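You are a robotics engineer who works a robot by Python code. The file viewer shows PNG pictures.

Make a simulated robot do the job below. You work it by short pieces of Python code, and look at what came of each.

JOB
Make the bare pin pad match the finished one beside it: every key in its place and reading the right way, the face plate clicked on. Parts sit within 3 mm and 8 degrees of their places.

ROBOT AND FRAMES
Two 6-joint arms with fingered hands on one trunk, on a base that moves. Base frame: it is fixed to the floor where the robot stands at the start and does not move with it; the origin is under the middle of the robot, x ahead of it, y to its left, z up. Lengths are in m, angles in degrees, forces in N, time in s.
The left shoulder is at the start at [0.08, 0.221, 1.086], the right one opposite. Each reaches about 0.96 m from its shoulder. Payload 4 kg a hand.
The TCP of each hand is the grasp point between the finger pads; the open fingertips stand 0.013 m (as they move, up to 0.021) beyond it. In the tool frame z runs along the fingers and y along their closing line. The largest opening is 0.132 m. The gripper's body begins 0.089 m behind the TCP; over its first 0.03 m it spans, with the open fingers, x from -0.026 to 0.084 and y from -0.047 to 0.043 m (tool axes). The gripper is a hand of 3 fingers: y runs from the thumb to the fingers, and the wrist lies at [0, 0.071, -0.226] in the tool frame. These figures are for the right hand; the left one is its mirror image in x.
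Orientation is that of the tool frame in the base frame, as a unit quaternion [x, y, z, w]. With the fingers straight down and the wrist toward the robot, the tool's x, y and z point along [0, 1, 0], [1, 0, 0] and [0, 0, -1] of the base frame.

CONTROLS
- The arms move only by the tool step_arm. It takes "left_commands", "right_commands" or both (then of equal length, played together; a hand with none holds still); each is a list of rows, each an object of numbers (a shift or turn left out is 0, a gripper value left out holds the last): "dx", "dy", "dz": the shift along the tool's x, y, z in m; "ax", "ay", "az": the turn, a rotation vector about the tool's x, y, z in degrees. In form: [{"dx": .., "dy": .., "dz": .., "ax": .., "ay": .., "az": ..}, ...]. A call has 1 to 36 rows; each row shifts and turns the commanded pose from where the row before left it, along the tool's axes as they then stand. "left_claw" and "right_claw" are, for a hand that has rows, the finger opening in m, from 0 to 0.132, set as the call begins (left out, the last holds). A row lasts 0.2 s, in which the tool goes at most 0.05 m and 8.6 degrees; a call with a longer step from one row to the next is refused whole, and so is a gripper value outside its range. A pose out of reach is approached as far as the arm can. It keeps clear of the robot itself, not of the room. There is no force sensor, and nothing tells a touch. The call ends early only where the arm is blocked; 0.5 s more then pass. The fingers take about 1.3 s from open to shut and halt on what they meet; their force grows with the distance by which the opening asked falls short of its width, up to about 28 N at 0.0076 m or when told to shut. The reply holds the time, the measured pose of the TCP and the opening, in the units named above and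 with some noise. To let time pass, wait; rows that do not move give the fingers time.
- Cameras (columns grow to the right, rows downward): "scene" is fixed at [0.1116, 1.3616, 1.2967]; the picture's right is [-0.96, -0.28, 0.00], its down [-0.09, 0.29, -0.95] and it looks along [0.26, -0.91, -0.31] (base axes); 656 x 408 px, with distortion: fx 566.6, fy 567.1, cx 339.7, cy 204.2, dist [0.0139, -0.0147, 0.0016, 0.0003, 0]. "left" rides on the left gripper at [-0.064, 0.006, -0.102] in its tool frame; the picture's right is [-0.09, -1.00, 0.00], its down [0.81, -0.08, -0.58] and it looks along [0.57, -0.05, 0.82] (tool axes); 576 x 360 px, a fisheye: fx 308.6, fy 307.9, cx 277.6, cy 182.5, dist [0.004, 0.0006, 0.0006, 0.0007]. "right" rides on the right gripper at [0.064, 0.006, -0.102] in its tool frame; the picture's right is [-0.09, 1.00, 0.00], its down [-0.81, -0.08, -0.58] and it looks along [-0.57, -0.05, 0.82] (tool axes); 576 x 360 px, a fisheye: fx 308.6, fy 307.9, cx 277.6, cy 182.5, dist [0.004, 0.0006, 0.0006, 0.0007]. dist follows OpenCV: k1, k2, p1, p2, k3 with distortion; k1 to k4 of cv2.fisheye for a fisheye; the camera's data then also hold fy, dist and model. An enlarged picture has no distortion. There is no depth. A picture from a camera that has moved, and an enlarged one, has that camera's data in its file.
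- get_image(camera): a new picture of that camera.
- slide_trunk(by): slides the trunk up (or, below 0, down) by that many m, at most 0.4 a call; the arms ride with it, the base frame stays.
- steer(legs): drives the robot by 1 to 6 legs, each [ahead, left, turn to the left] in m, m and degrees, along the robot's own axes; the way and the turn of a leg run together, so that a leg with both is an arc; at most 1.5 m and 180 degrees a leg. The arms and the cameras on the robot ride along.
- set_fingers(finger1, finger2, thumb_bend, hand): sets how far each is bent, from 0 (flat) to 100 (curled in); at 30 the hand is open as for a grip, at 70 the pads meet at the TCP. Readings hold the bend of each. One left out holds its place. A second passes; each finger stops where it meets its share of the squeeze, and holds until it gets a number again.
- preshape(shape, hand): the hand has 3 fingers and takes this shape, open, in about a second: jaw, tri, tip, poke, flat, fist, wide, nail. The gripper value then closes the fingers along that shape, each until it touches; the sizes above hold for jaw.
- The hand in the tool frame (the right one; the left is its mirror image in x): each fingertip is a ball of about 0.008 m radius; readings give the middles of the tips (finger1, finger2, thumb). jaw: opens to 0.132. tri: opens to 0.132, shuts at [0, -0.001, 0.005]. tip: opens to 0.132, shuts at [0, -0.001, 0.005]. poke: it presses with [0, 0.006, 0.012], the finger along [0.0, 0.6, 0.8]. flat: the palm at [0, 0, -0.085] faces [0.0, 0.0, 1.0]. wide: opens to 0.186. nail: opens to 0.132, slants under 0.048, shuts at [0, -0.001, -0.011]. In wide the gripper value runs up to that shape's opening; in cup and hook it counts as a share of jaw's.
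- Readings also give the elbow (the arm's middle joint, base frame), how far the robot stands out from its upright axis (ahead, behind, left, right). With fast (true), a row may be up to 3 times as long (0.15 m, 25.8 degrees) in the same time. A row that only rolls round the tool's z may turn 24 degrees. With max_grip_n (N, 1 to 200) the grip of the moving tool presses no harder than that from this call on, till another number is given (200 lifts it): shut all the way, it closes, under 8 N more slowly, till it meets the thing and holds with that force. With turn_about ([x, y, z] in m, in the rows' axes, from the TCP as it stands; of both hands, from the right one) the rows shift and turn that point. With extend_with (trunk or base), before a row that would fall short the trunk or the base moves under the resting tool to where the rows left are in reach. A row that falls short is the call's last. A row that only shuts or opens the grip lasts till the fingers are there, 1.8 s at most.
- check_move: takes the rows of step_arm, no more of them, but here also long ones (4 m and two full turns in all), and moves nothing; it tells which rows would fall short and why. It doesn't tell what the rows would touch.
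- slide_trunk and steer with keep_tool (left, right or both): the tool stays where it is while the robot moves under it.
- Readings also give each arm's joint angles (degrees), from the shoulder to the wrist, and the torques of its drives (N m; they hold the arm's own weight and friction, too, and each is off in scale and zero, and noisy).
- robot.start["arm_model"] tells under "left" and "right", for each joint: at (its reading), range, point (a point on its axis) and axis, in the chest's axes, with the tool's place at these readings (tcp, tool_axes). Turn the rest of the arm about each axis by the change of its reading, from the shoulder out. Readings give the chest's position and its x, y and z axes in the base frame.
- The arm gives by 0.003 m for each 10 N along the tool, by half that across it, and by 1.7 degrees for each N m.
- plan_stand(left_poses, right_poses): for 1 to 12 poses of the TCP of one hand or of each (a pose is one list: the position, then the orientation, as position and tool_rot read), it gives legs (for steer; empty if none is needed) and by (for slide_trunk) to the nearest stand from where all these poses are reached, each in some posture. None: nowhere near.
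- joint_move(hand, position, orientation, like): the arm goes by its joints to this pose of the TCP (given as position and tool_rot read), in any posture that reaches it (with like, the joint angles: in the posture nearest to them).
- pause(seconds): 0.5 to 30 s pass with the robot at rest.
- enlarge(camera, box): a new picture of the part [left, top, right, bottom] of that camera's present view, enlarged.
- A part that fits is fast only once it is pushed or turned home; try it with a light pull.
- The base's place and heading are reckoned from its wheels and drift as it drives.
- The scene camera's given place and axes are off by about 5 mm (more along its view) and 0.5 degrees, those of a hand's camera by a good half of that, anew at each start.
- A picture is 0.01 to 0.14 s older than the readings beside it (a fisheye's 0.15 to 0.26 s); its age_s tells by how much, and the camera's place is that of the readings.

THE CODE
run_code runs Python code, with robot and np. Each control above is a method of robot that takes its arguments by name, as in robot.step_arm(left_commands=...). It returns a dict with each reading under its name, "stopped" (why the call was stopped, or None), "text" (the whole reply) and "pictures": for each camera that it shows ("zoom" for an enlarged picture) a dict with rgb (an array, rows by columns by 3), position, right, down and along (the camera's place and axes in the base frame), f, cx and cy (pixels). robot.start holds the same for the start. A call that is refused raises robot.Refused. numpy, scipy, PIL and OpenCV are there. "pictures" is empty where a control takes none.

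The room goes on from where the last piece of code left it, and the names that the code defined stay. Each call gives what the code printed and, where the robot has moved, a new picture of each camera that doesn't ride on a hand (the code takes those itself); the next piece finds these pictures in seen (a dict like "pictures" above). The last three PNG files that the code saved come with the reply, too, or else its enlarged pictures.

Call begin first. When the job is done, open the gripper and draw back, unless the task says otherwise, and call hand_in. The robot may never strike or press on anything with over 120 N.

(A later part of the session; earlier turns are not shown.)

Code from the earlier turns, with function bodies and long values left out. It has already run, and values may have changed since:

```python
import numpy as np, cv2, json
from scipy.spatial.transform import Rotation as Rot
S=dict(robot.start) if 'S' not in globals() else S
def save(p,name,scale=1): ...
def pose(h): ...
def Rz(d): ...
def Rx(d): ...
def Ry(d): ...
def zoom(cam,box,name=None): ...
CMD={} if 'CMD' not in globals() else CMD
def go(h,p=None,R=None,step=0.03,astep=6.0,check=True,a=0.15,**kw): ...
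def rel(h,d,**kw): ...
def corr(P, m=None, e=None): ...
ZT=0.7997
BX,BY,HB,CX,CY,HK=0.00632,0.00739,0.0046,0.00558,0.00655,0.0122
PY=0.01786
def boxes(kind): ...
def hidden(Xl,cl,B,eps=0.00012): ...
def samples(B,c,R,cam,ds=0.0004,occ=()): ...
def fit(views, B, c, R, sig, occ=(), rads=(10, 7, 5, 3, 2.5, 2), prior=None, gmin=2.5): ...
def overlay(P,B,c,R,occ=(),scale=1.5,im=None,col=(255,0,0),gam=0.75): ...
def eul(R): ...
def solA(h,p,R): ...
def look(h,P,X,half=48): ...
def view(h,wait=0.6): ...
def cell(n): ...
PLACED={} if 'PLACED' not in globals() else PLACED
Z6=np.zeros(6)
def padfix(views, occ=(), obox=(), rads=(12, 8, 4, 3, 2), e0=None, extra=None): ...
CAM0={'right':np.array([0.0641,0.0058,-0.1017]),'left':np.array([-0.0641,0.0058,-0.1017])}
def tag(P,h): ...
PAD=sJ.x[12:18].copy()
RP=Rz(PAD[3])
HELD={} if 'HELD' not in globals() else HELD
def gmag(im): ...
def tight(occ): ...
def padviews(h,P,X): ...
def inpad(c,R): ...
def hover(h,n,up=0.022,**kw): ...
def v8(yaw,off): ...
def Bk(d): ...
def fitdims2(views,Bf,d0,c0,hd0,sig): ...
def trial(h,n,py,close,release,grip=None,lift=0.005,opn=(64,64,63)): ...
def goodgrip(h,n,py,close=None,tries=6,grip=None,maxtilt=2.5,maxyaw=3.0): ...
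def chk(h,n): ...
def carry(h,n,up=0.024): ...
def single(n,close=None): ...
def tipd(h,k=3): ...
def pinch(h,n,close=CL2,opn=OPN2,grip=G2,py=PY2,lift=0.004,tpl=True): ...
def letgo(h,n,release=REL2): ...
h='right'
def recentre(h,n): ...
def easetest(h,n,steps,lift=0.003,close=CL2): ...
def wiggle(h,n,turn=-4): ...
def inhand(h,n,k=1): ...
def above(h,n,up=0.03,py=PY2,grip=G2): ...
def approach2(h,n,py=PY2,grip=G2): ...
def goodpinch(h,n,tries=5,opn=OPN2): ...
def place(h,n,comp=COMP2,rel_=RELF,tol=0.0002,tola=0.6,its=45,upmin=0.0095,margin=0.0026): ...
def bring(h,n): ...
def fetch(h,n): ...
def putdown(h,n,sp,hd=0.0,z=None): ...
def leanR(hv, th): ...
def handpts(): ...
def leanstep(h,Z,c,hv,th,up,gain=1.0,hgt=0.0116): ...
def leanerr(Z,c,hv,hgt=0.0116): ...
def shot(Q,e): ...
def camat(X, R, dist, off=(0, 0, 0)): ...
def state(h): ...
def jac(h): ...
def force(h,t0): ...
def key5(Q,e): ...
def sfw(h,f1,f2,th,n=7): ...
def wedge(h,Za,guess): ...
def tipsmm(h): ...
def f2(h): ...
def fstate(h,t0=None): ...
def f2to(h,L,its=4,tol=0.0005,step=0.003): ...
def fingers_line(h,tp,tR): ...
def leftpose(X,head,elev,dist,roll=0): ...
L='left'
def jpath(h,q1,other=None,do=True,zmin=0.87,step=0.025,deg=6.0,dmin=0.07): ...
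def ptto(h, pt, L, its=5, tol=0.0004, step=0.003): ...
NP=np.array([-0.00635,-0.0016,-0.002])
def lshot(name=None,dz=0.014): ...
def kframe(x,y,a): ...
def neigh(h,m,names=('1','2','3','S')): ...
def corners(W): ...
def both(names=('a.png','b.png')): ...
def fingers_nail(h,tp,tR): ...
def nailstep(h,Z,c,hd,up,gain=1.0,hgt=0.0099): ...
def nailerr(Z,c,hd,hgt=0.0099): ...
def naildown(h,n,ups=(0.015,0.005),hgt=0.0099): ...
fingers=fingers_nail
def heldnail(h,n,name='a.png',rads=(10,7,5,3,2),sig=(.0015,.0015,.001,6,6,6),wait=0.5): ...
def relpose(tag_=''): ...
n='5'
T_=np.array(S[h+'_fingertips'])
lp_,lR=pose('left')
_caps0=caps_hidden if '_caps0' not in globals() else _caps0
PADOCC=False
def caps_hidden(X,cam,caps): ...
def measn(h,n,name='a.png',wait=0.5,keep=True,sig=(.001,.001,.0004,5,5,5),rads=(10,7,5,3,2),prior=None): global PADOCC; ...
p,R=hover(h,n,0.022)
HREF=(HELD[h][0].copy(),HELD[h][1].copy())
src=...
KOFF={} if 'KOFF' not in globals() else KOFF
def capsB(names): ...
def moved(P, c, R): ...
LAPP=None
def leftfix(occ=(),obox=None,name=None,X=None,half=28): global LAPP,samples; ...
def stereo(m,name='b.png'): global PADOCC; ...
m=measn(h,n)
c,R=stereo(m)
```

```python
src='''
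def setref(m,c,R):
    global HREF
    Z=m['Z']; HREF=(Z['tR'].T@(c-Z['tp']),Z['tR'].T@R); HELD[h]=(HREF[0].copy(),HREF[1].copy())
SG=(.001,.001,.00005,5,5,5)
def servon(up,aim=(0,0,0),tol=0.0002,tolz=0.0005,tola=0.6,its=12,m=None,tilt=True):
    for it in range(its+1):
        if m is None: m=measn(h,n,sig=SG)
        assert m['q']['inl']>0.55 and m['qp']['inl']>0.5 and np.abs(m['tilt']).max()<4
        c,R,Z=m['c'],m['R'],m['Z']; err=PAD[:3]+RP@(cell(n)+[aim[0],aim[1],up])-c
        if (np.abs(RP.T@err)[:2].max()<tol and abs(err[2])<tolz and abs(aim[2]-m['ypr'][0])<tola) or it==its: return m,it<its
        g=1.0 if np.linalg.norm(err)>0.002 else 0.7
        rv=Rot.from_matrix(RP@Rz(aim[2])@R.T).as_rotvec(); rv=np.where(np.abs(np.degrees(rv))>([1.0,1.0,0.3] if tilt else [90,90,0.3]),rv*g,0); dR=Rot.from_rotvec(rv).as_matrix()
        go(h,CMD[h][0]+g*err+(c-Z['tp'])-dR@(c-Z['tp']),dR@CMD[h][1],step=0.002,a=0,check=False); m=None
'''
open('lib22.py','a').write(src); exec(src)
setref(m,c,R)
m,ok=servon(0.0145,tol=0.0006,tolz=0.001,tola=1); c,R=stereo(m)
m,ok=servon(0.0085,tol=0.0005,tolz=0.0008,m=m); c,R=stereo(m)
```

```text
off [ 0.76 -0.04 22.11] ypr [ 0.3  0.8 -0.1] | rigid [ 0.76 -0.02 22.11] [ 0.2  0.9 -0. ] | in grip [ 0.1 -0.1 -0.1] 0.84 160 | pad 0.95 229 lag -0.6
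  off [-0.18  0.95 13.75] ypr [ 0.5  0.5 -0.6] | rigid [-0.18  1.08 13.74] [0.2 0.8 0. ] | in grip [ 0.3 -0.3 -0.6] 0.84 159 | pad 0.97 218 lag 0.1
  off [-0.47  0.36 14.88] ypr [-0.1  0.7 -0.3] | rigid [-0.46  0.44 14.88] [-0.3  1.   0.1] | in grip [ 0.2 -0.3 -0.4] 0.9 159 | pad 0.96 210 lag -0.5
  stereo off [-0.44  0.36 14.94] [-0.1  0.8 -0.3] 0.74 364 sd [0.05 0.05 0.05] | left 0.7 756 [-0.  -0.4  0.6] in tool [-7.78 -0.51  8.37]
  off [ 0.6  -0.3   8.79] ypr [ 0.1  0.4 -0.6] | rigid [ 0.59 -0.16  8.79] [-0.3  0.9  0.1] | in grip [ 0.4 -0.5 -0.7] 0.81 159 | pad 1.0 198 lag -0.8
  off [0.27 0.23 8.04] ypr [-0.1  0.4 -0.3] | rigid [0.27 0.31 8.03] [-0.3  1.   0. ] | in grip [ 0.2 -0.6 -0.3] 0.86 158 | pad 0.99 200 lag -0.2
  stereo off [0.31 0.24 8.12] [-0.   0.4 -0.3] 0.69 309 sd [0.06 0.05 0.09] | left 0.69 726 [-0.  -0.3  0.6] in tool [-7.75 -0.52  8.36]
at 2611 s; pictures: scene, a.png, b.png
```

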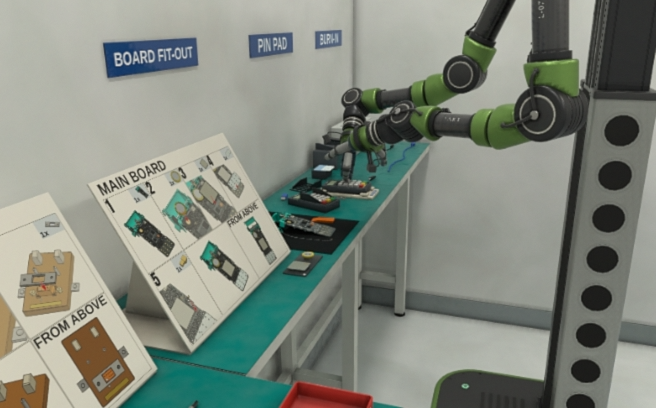

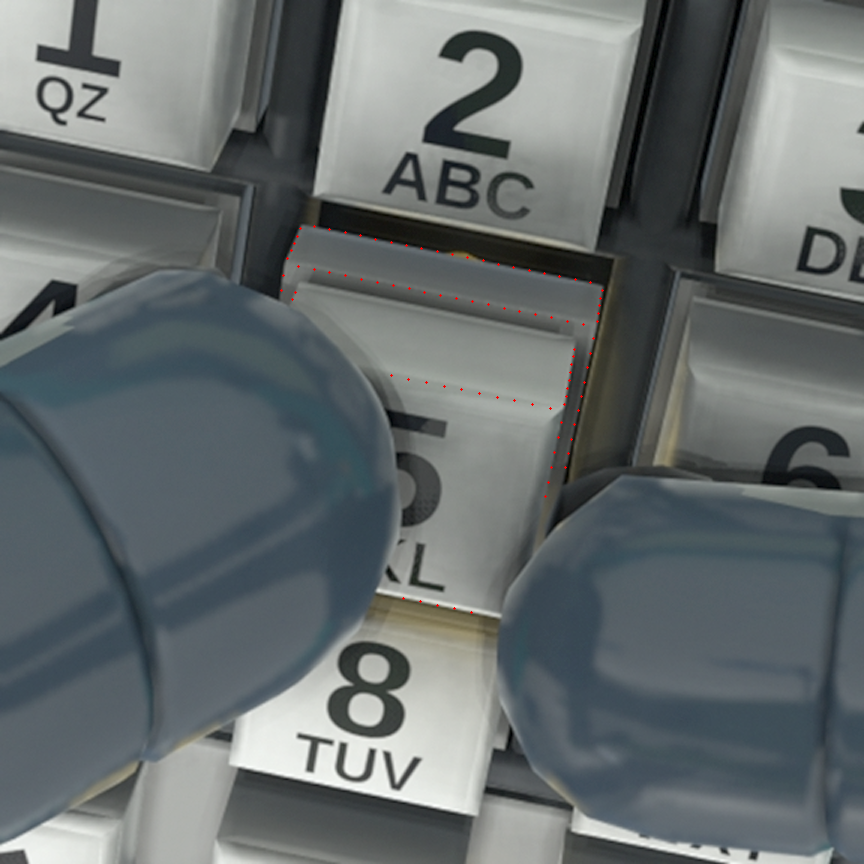

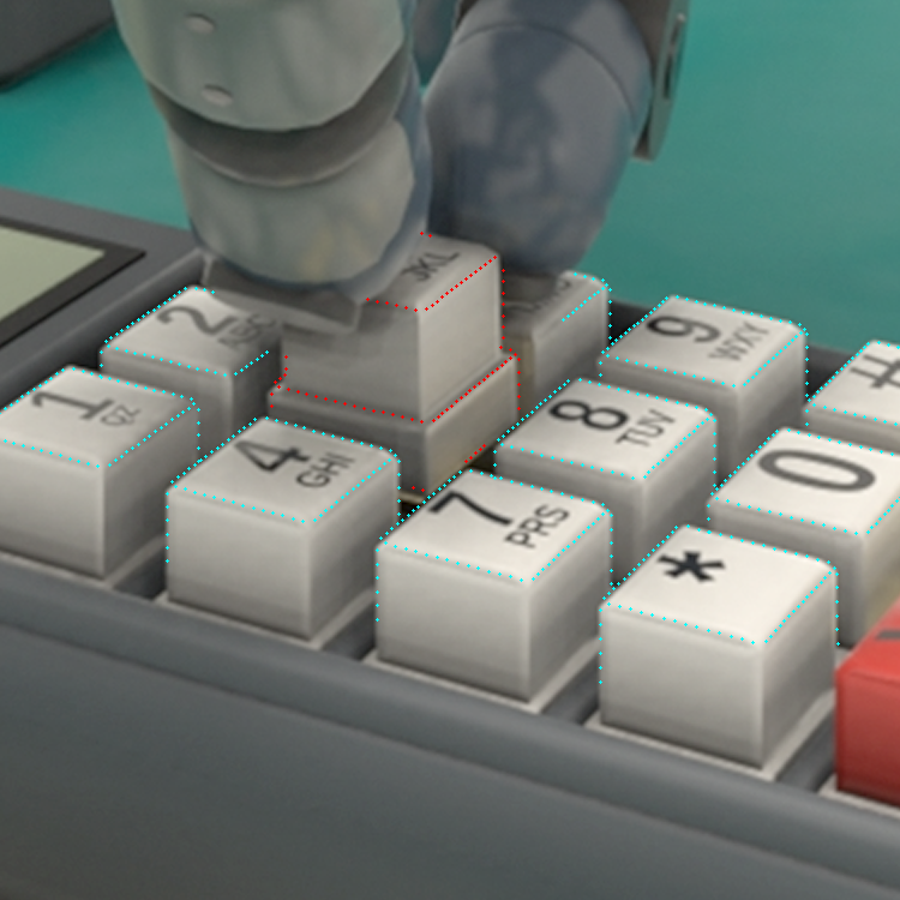

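```python
setref(m,c,R)
m,ok=servon(0.0061,tol=0.00016,tolz=0.0006,its=25); print(ok); c,R=stereo(m)
```

```text
off [0.32 0.21 8.13] ypr [-0.1  0.5 -0.2] | rigid [0.33 0.19 8.13] [-0.   0.4 -0.3] | in grip [-0.   0.1  0.1] 0.84 159 | pad 0.99 200 lag -0.2
  off [ 0.19 -0.36  6.9 ] ypr [ 0.2  0.4 -0.6] | rigid [ 0.2  -0.28  6.9 ] [-0.   0.5 -0.2] | in grip [ 0.2 -0.1 -0.3] 0.68 158 | pad 1.0 198 lag -1.0
  off [-0.16  0.17  5.98] ypr [-0.1  0.3 -0.3] | rigid [-0.16  0.16  5.98] [-0.1  0.4 -0.3] | in grip [-0.  -0.1  0.1] 0.71 158 | pad 1.0 197 lag -0.7
  off [-0.13  0.15  6.01] ypr [-0.1  0.3 -0.2] | rigid [-0.13  0.14  6.01] [-0.1  0.4 -0.3] | in grip [-0.  -0.1  0.1] 0.66 158 | pad 1.0 197 lag -0.6
True
  stereo off [-0.11  0.15  6.08] [-0.1  0.6 -0.3] 0.66 265 sd [0.06 0.05 0.1 ] | left 0.7 707 [ 0.  -0.4  0.5] in tool [-7.72 -0.54  8.29]
at 2615 s; pictures: scene, a.png, b.png
```

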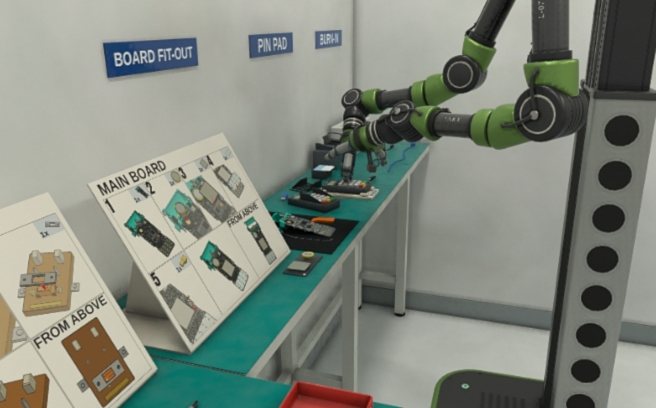

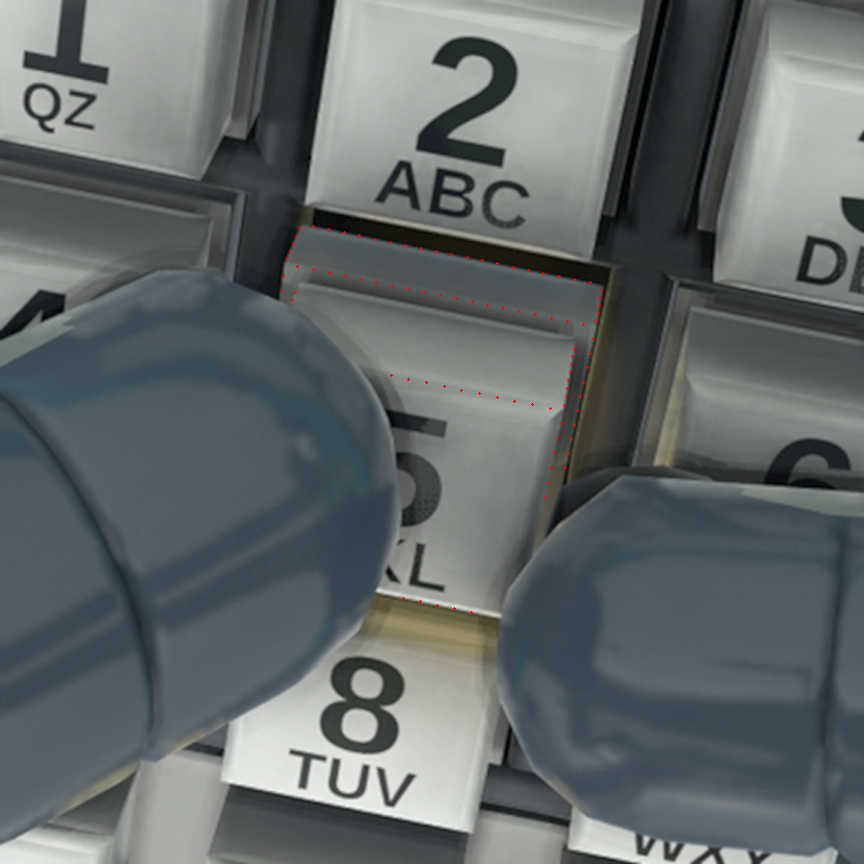

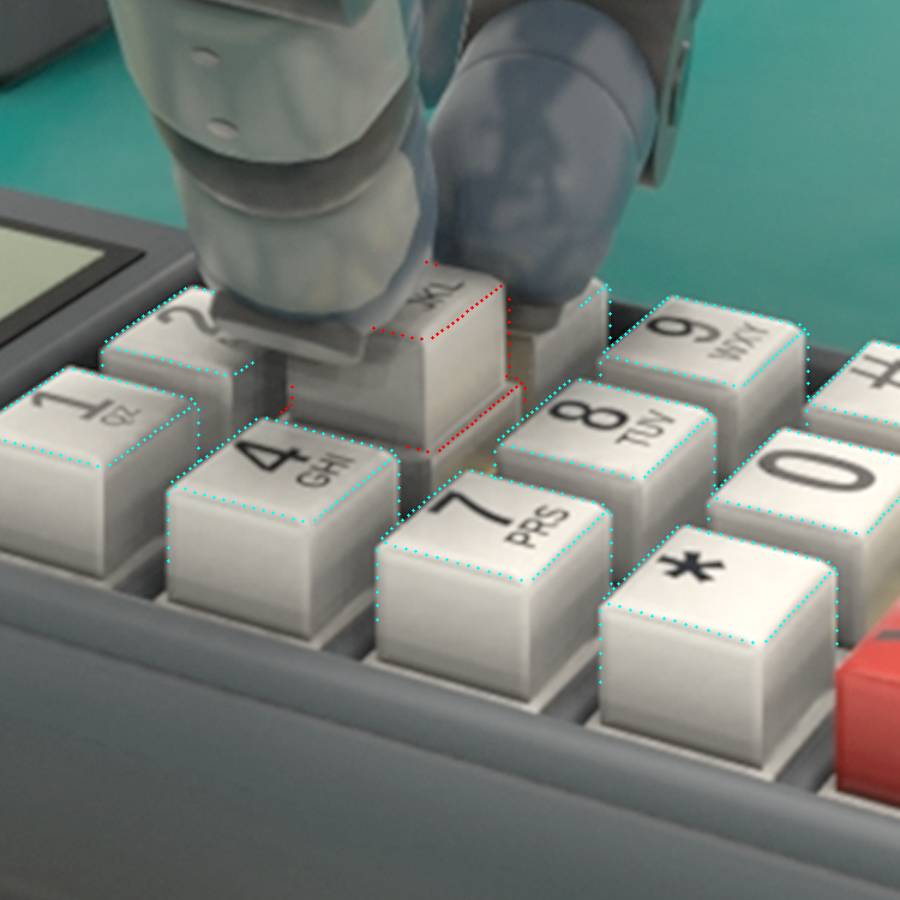

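```python
SG2=(.001,.001,.00015,5,5,5)
for i in range(4):
    d=m['d']; rel(h,RP@np.array([-0.5*d[0],-0.5*d[1],-0.0006]),step=0.001); m=measn(h,n,sig=SG2)
    if np.abs(m['tilt']).max()>1.5 or m['d'][2]<0.0040: break
c,R=stereo(m)
```

```text
off [-0.31 -0.34  5.19] ypr [ 0.2  3.4 -0.7] | rigid [ 0.81 -0.2   5.18] [-0.1  0.4 -0.2] | in grip [ 0.2  3.  -0.6] 0.78 118 | pad 1.0 199 lag -0.4
  stereo off [ 0.8  -0.3   5.73] [ 0.3 -2.8 -0.6] 0.63 252 sd [0.1  0.06 0.14] | left 0.69 703 [ 0.  -0.4  0.6] in tool [-7.71 -0.48  7.8 ]
at 2616 s; pictures: scene, a.png, b.png
```

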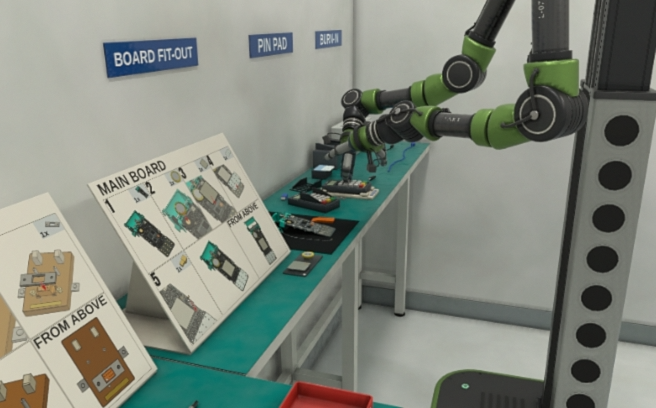

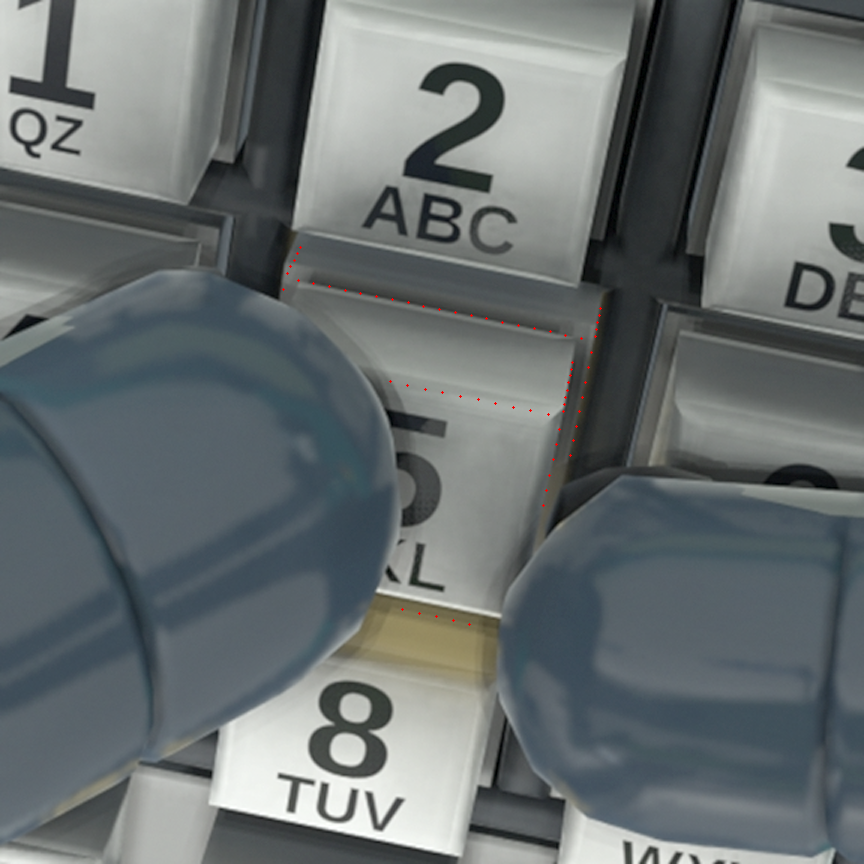

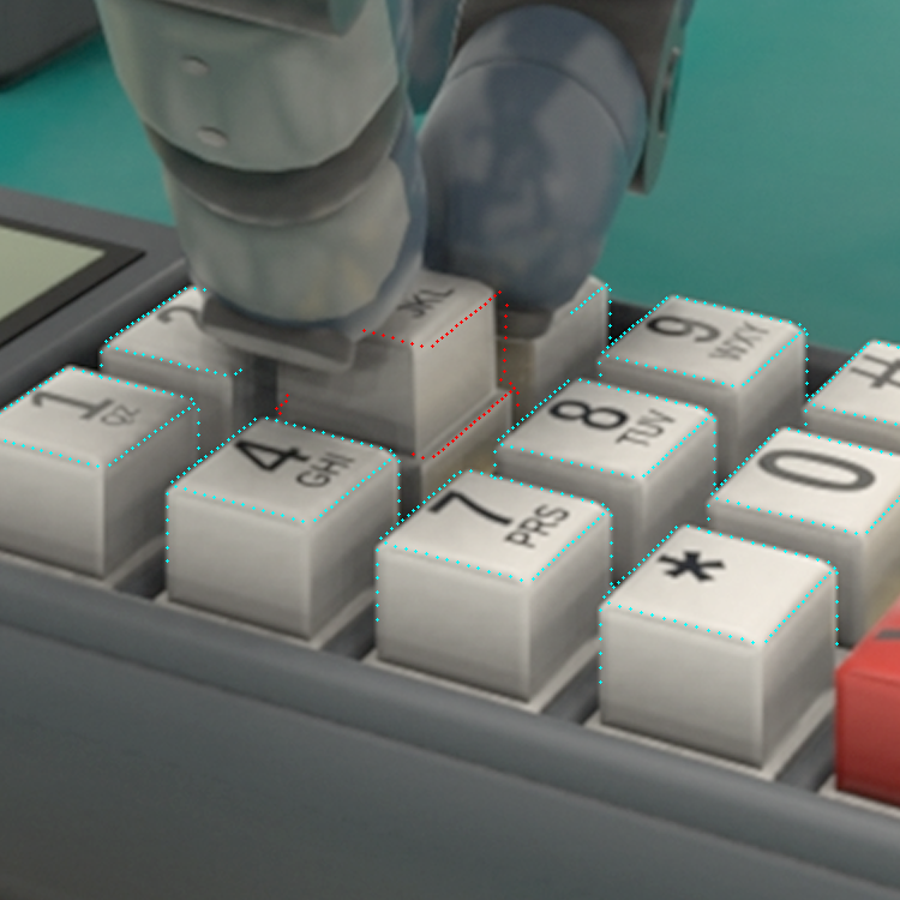

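```python
src='''
def track(Z,Z0):
    out=[]
    for (u0,v0,u1,v1) in ((268,265,315,400),(335,195,392,300)):
        f=lambda P: gmag(np.asarray(P['rgb']))
        a=f(Z0)[v0:v1,u0:u1]; b=f(Z)[v0-14:v1+14,u0-14:u1+14]; r=cv2.matchTemplate(b,a,cv2.TM_CCOEFF_NORMED); _,mx,_,(x,y)=cv2.minMaxLoc(r); out.append((x-14,y-14,round(mx,2)))
    return out
def rigid(name='a.png'):
    P=view(h,0.5); B=boxes('key'); c=P['tp']+P['tR']@HREF[0]; R=P['tR']@HREF[1]
    V=padviews(h,P,c); occ=fingers(h,P['tp'],P['tR']); e,qp=padfix(V,occ,[(B,c,R)])
    Z=corr(tag(zoom(h,BOX5),h),Z6,Z6) if False else None
    Z=look(h,P,P['tp']+P['tR']@(HREF[0]-[0,0,0.005]),48); Z=corr(Z,Z6,e); tp,tR=Z['tp'],Z['tR']; c=tp+tR@HREF[0]; R=tR@HREF[1]; lp,Rp=inpad(c,R); d=lp-cell(n)
    tr=track(Z,ZREF) if ZREF is not None else None
    if name: save(overlay(Z,B,c,R,tight(fingers(h,tp,tR))),name)
    print('  rigid',(d*1e3).round(2),eul(Rp).round(1),'track',tr,'pad',qp['inl'],qp['n'],'lag',(RP.T@(CMD[h][0]-tp)*1e3).round(1),tipsmm(h)[1:])
    return dict(Z=Z,c=c,R=R,d=d,ypr=eul(Rp),tr=tr,e=e,P=P)
def side(m,name='b.png'):
    global PADOCC
    Z=m['Z']; B=boxes('key'); occ=tight(fingers(h,Z['tp'],Z['tR'])); Q,ql,im=leftfix(occ,(B,m['c'],m['R'])); PADOCC=True
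    try: im=overlay(Q,B,m['c'],m['R'],occ,scale=2,im=im)
    finally: PADOCC=False
    save(im[::-1,::-1][280:730,280:730],name,2)
'''
open('lib22.py','a').write(src); exec(src)
HELD[h]=(HREF[0].copy(),HREF[1].copy()); ZREF=None
m=rigid(); ZREF=m['Z']; print(ZREF['rgb'].shape)
rel(h,RP@np.array([-0.0006,0.0001,0.0]),step=0.001); m=rigid(); side(m)
```

```text
rigid [ 0.82 -0.18  5.25] [-0.1  0.4 -0.2] track None pad 1.0 199 lag [-1.9 -0.8 -0.5] [[-11.8, 9.5, -9.4], [0.3, -9.9, -12.2]]
(576, 576, 3)
  rigid [0.44 0.15 4.78] [-0.1  0.4 -0.2] track [(0, 1, 0.98), (0, 0, 0.95)] pad 1.0 198 lag [-2.1 -1.   0. ] [[-11.8, 9.5, -9.4], [0.3, -9.9, -12.2]]
at 2618 s; pictures: scene, a.png, b.png
```

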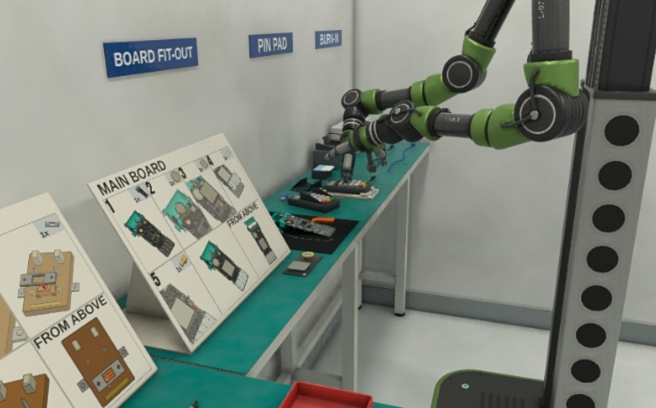

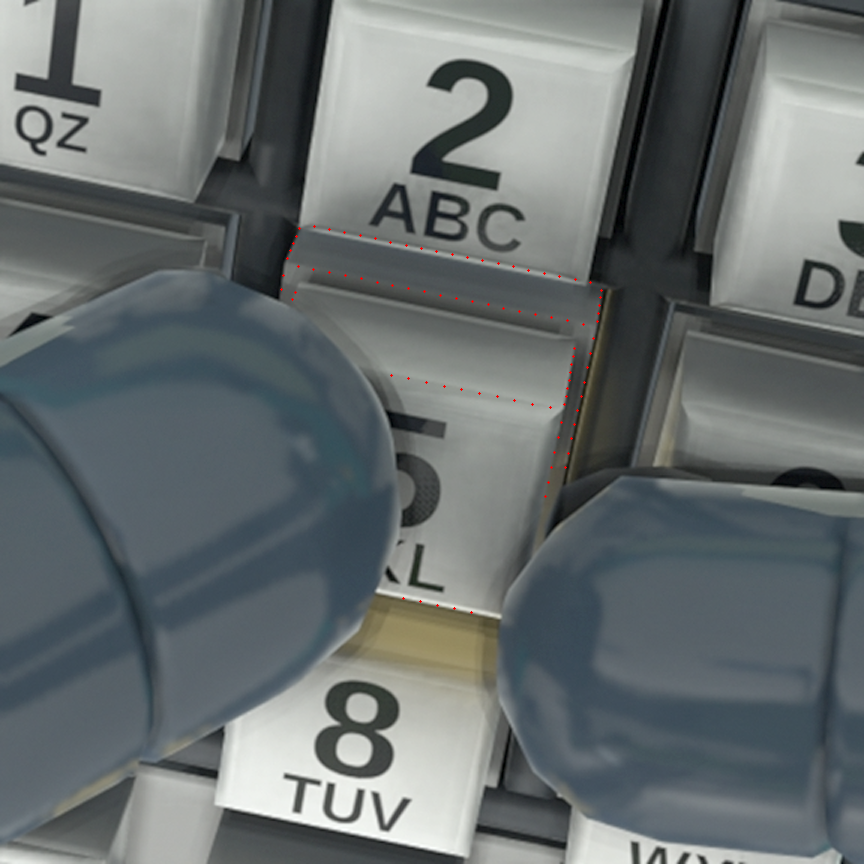

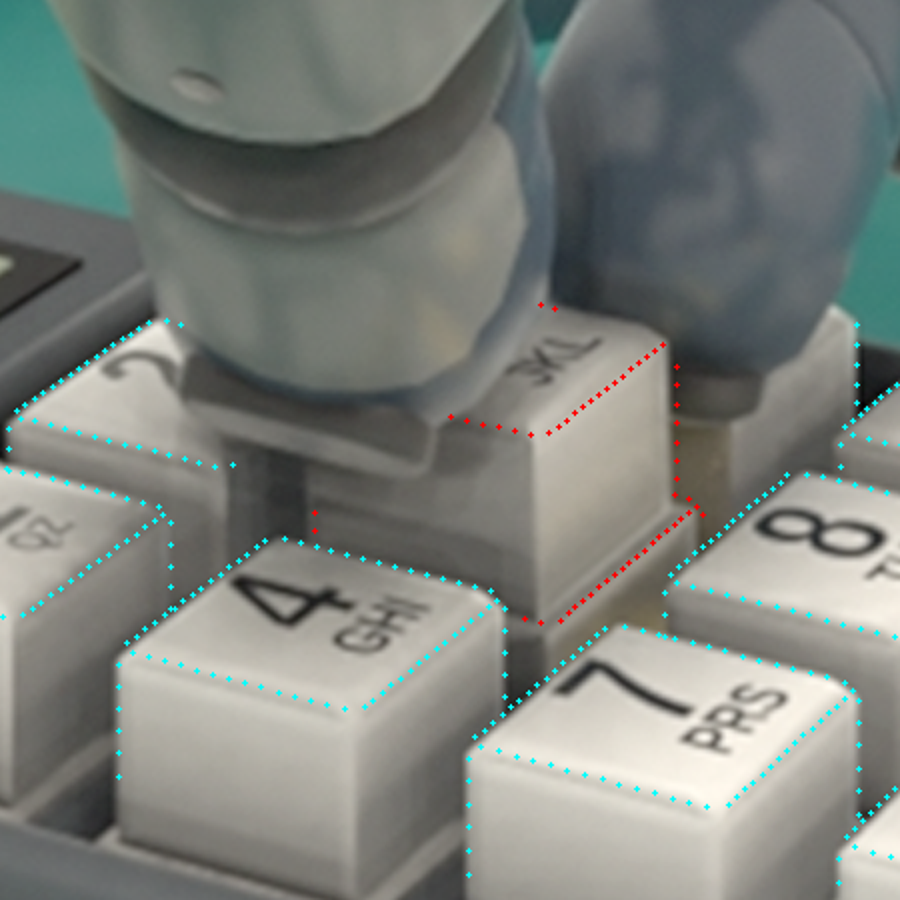

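```python
for i in range(5):
    d=m['d']; dz=-0.0005 if np.abs(d[:2]).max()<0.0003 or d[2]<0.0042 else 0
    rel(h,RP@np.array([-0.7*d[0],-0.6*d[1],dz]),step=0.001); m=rigid()
    if max(abs(t[0]) for t in m['tr'])>3 or max(abs(t[1]) for t in m['tr'])>3 or m['d'][2]<0.0033: break
side(m)
```

```text
rigid [0.44 0.15 4.78] [-0.1  0.4 -0.2] track [(0, 1, 0.98), (0, 0, 0.95)] pad 1.0 198 lag [-2.5 -1.1  0. ] [[-11.8, 9.5, -9.4], [0.3, -9.9, -12.2]]
  rigid [ 0.28 -0.14  4.57] [-0.1  0.5 -0.2] track [(-3, 1, 0.98), (-2, 1, 0.94)] pad 1.0 198 lag [-2.6 -0.9  0.2] [[-11.8, 9.5, -9.4], [0.3, -9.9, -12.2]]
  rigid [-0.58 -0.26  4.5 ] [-0.1  0.5 -0.3] track [(-5, 2, 0.93), (-1, 3, 0.83)] pad 1.0 196 lag [-2.  -0.7 -0.2] [[-11.5, 10.7, -11.6], [0.3, -9.9, -12.2]]
at 2621 s; pictures: scene, a.png, b.png
```

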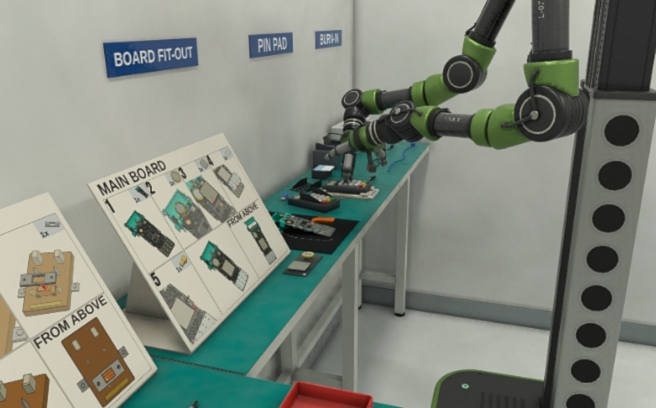

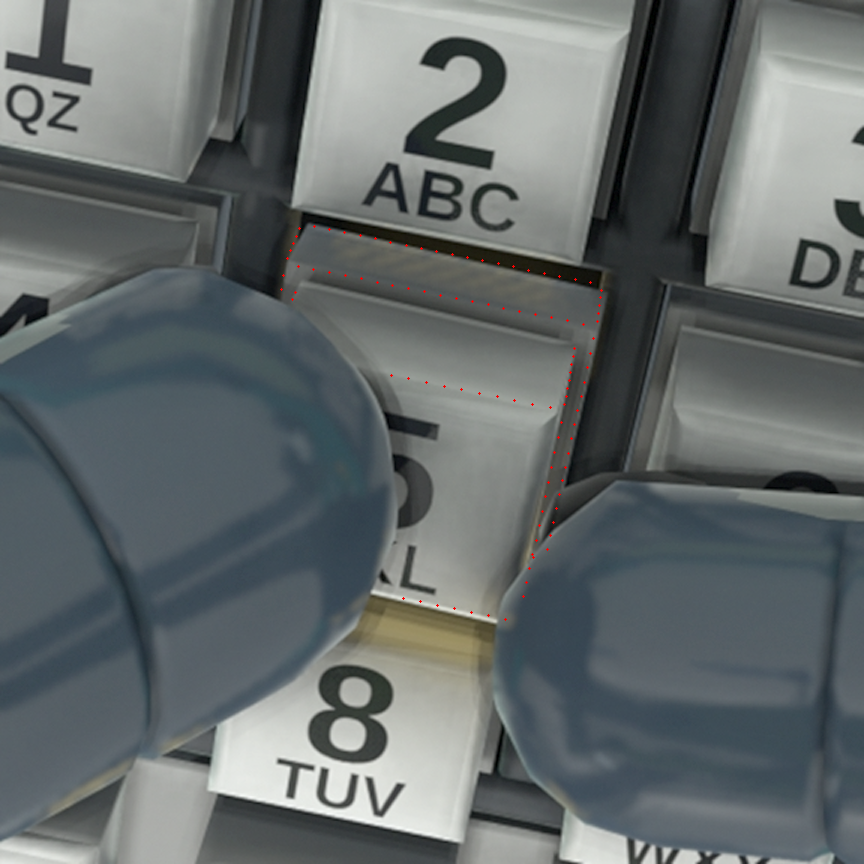

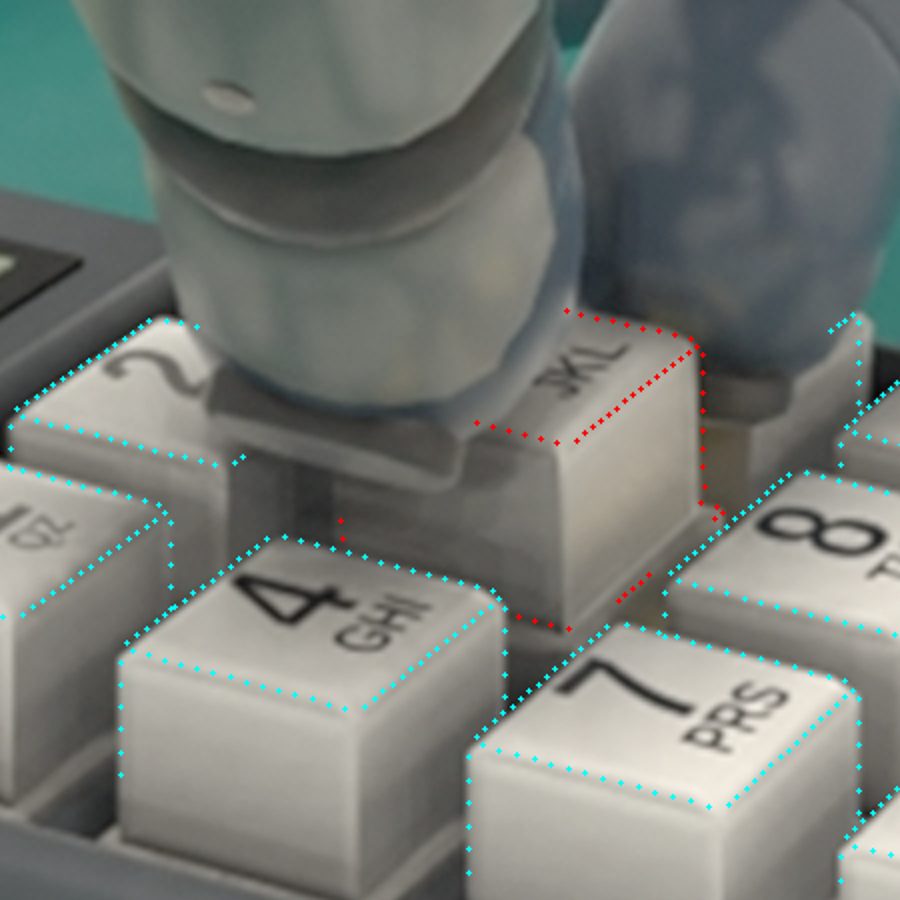

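```python
src='''
def stereo2(m,c=None,R=None,rads=(5,4,3,2),names=('a.png','b.png'),starts=((0,0),)):
    global PADOCC
    Z=m['Z']; B=boxes('key'); occ=tight(fingers(h,Z['tp'],Z['tR'])); c=m['c'] if c is None else c; R=m['R'] if R is None else R
    Q,ql,im=leftfix(occ,(B,c,R)); PADOCC=True; best=None
    try:
        for a,b in starts:
            R0=R@Ry(a)@Rx(b); c0_=c+(R-R0)@np.array([0,0,0.010])
            c2,R2,q=fit([Z,Q],B,c0_,R0,np.array([.001,.001,.001,5,5,5]),occ=occ,rads=rads)
            if best is None or q['inl']>best[2]['inl']: best=(c2,R2,q)
        c,R,q=best; im=overlay(Q,B,c,R,occ,scale=2,im=im); save(overlay(Z,B,c,R,occ),names[0])
    finally: PADOCC=False
    save(im[::-1,::-1][280:730,280:730],names[1],2)
    lp,Rp=inpad(c,R); print('  stereo off',((lp-cell(n))*1e3).round(2),eul(Rp).round(1),q['inl'],q['n'],'| left',ql['inl'],'bottom corners',[((lp-cell(n)*[1,1,0]+Rp@np.array([a*BX,b*BY,0]))*1e3).round(2).tolist() for a in (1,-1) for b in (1,-1)])
    return c,R
'''
open('lib22.py','a').write(src); exec(src)
c,R=stereo2(m,starts=((0,0),(0,-3),(0,-5),(2,-3),(-2,-3)))
```

```text
stereo off [-0.26 -0.35  4.69] [-2.  -1.5 -1.8] 0.54 269 | left 0.7 bottom corners [[6.31, 6.72, 5.32], [5.78, -7.87, 5.79], [-6.3, 7.17, 4.99], [-6.83, -7.42, 5.47]]
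at 2622 s; pictures: scene, a.png, b.png
```

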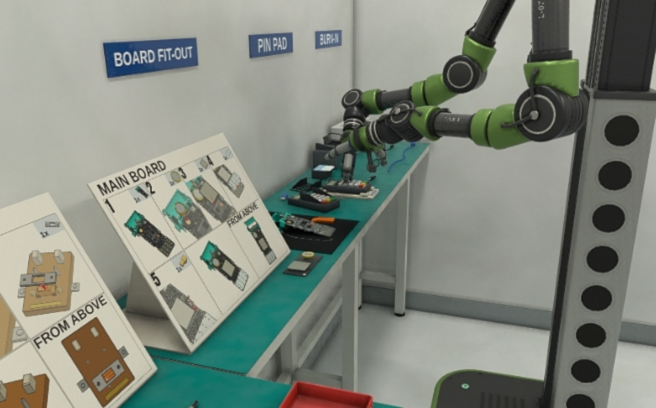

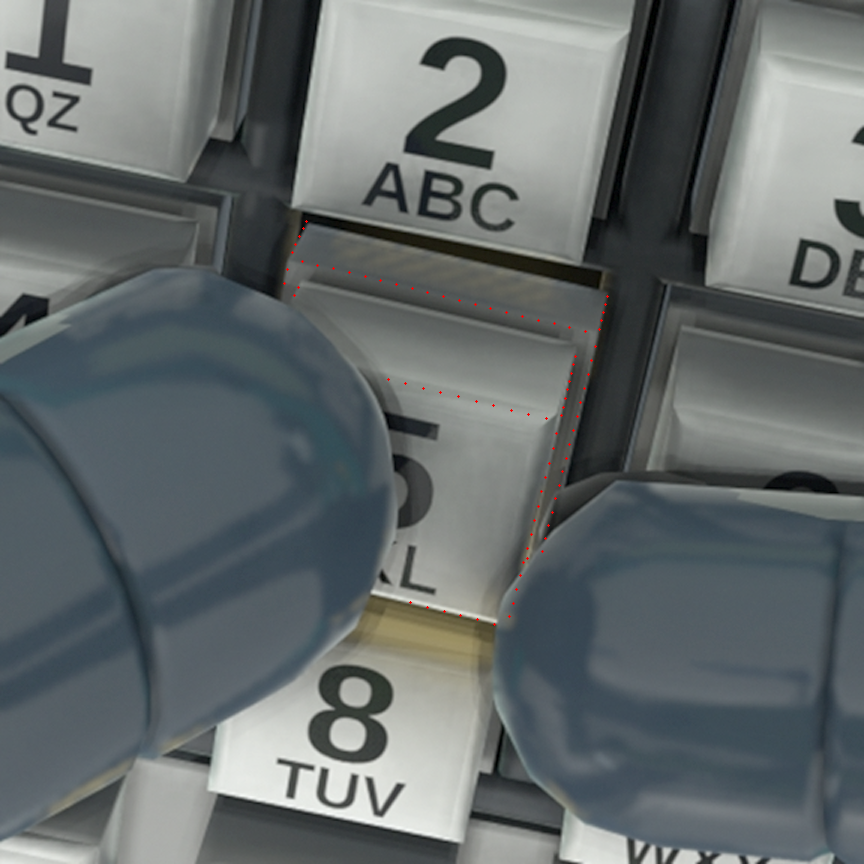

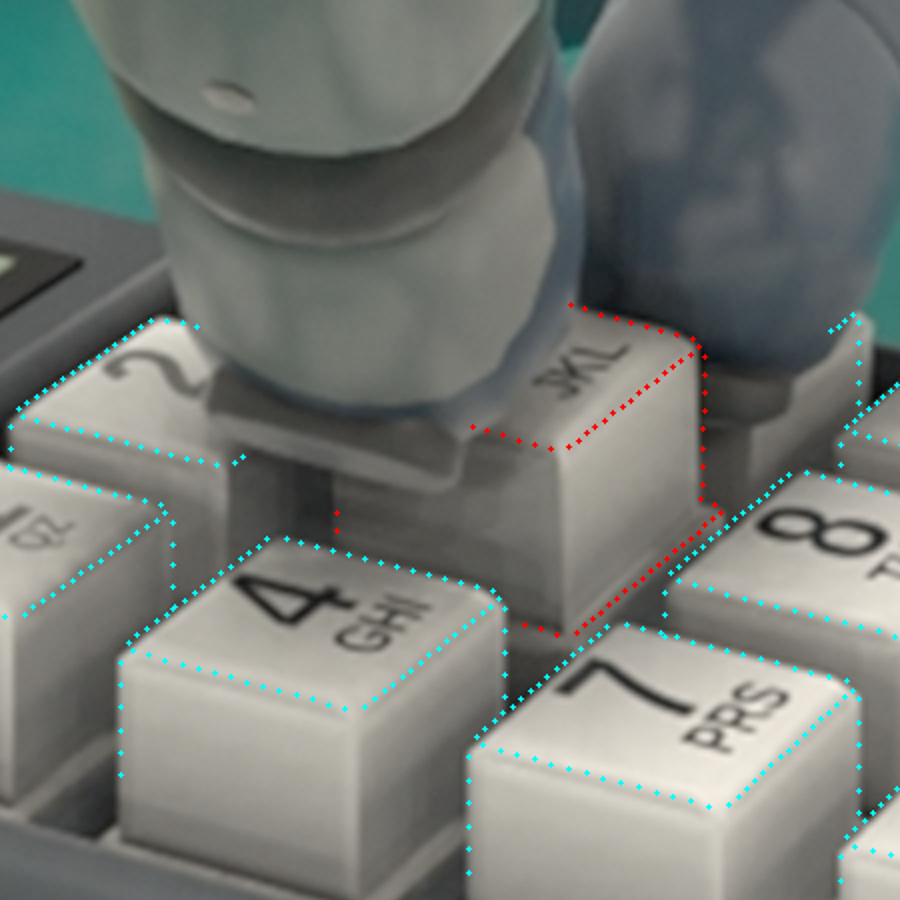

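```python
rel(h,RP@np.array([0.0004,0.0002,0.002]),step=0.001); m=rigid()
rel(h,[0,0,0.004],step=0.001); m=rigid()
rel(h,[0,0,0.016],step=0.003); c,R,q=relpose('up')
both(('b.png','c.png'))
```

```text
rigid [-1.39  0.21  5.54] [-0.1  0.5 -0.3] track [(-5, 0, 0.94), (-2, 3, 0.75)] pad 1.0 194 lag [-0.7 -1.   0.8] [[-11.5, 10.7, -11.6], [0.3, -9.9, -12.2]]
  rigid [-1.57 -0.6   9.45] [-0.1  0.4 -0.3] track [(-5, 0, 0.93), (-1, 2, 0.71)] pad 0.97 202 lag [-0.6 -0.2  0.8] [[-11.5, 10.7, -11.6], [0.3, -9.9, -12.2]]
up in tool [-7.82 -0.54  7.88] vs level grip [-0.2  7.9 -6. ] world pitch,roll [ 1.9 -0.9] up 47.7 NP up 57.8 0.71 185
at 2628 s; pictures: scene, a.png, b.png, c.png
```

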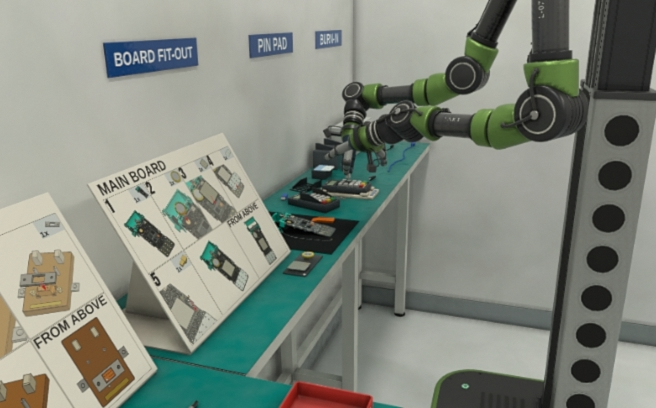

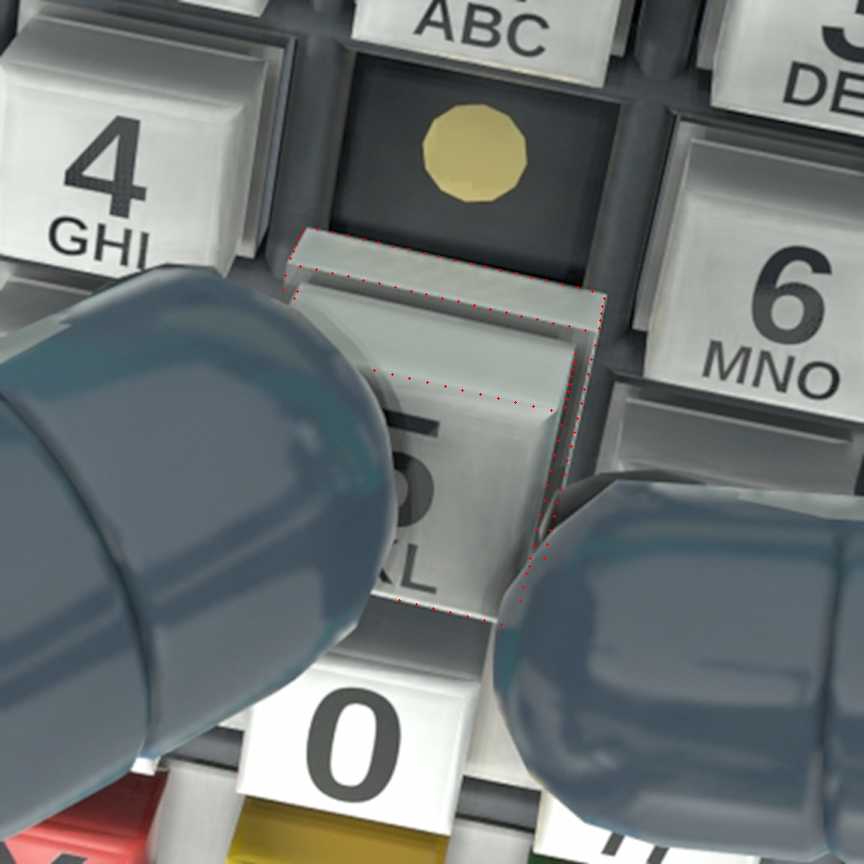

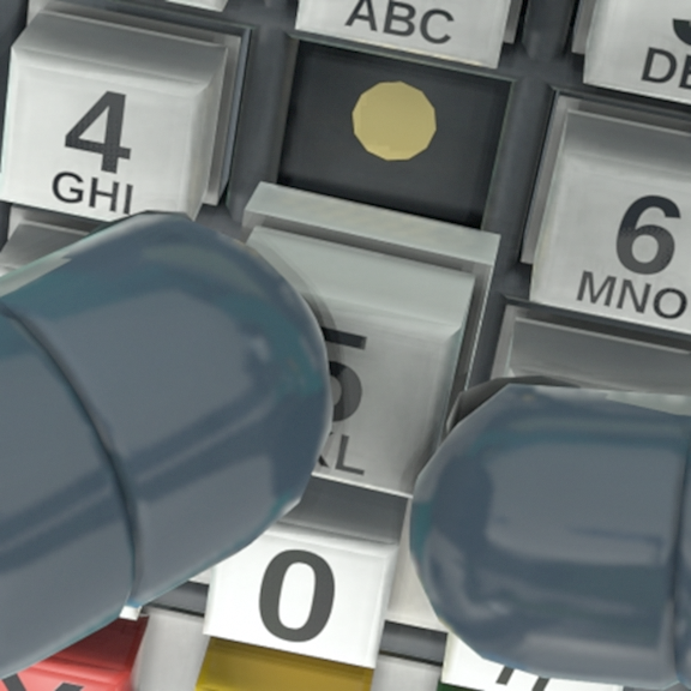

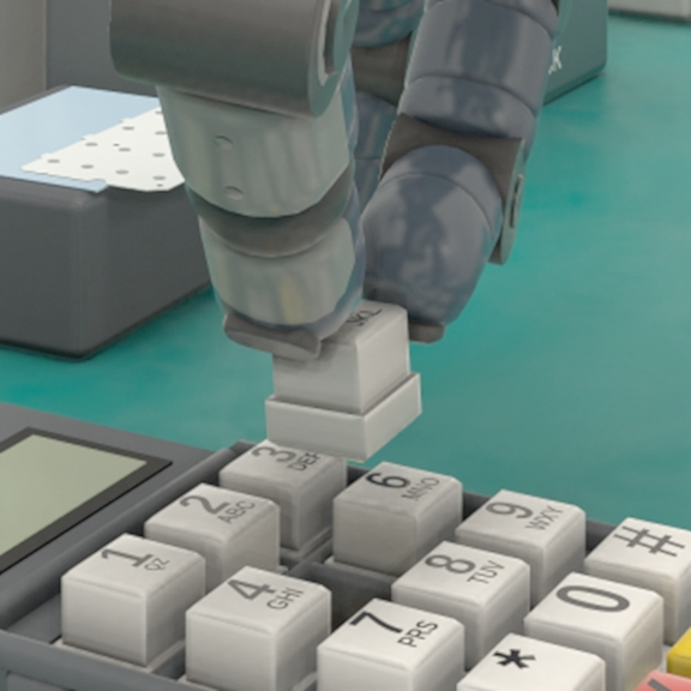

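```python
SP=np.array([0.4745,-0.326])
cl,Rl=HELD[h]; R=Rz(-42)@Rx(-6)@Rl.T; p=np.r_[SP,ZT+0.008]-R@cl
print([round(((p+R@np.array([0.012,y,0.0135]))[2]-ZT)*1e3,1) for y in (0.085,0.05,0.025)],eul(R))
go(h,np.r_[p[:2],CMD[h][0][2]],R,step=0.006,astep=2.5); go(h,p+[0,0,0.004],R,step=0.005); c,Rk,q=relpose('over')
rel(h,[0,0,ZT+0.0075-c[2]],step=0.002); c,Rk,q=relpose('low')
both(('b.png','c.png'))
```

```text
[np.float64(4.3), np.float64(4.6), np.float64(4.9)] [ -26.5491   -7.905  -179.4152]
over in tool [-8.04 -0.38  7.58] vs level grip [ 1.3 10.1 -8.1] world pitch,roll [ 2.3 -8.2] up 11.5 NP up 21.2 0.91 151
low in tool [-8.12 -0.35  7.68] vs level grip [ 1.5 10.1 -8.8] world pitch,roll [ 2.1 -8.9] up 6.7 NP up 16.6 0.88 157
at 2638 s; pictures: scene, a.png, b.png, c.png
```

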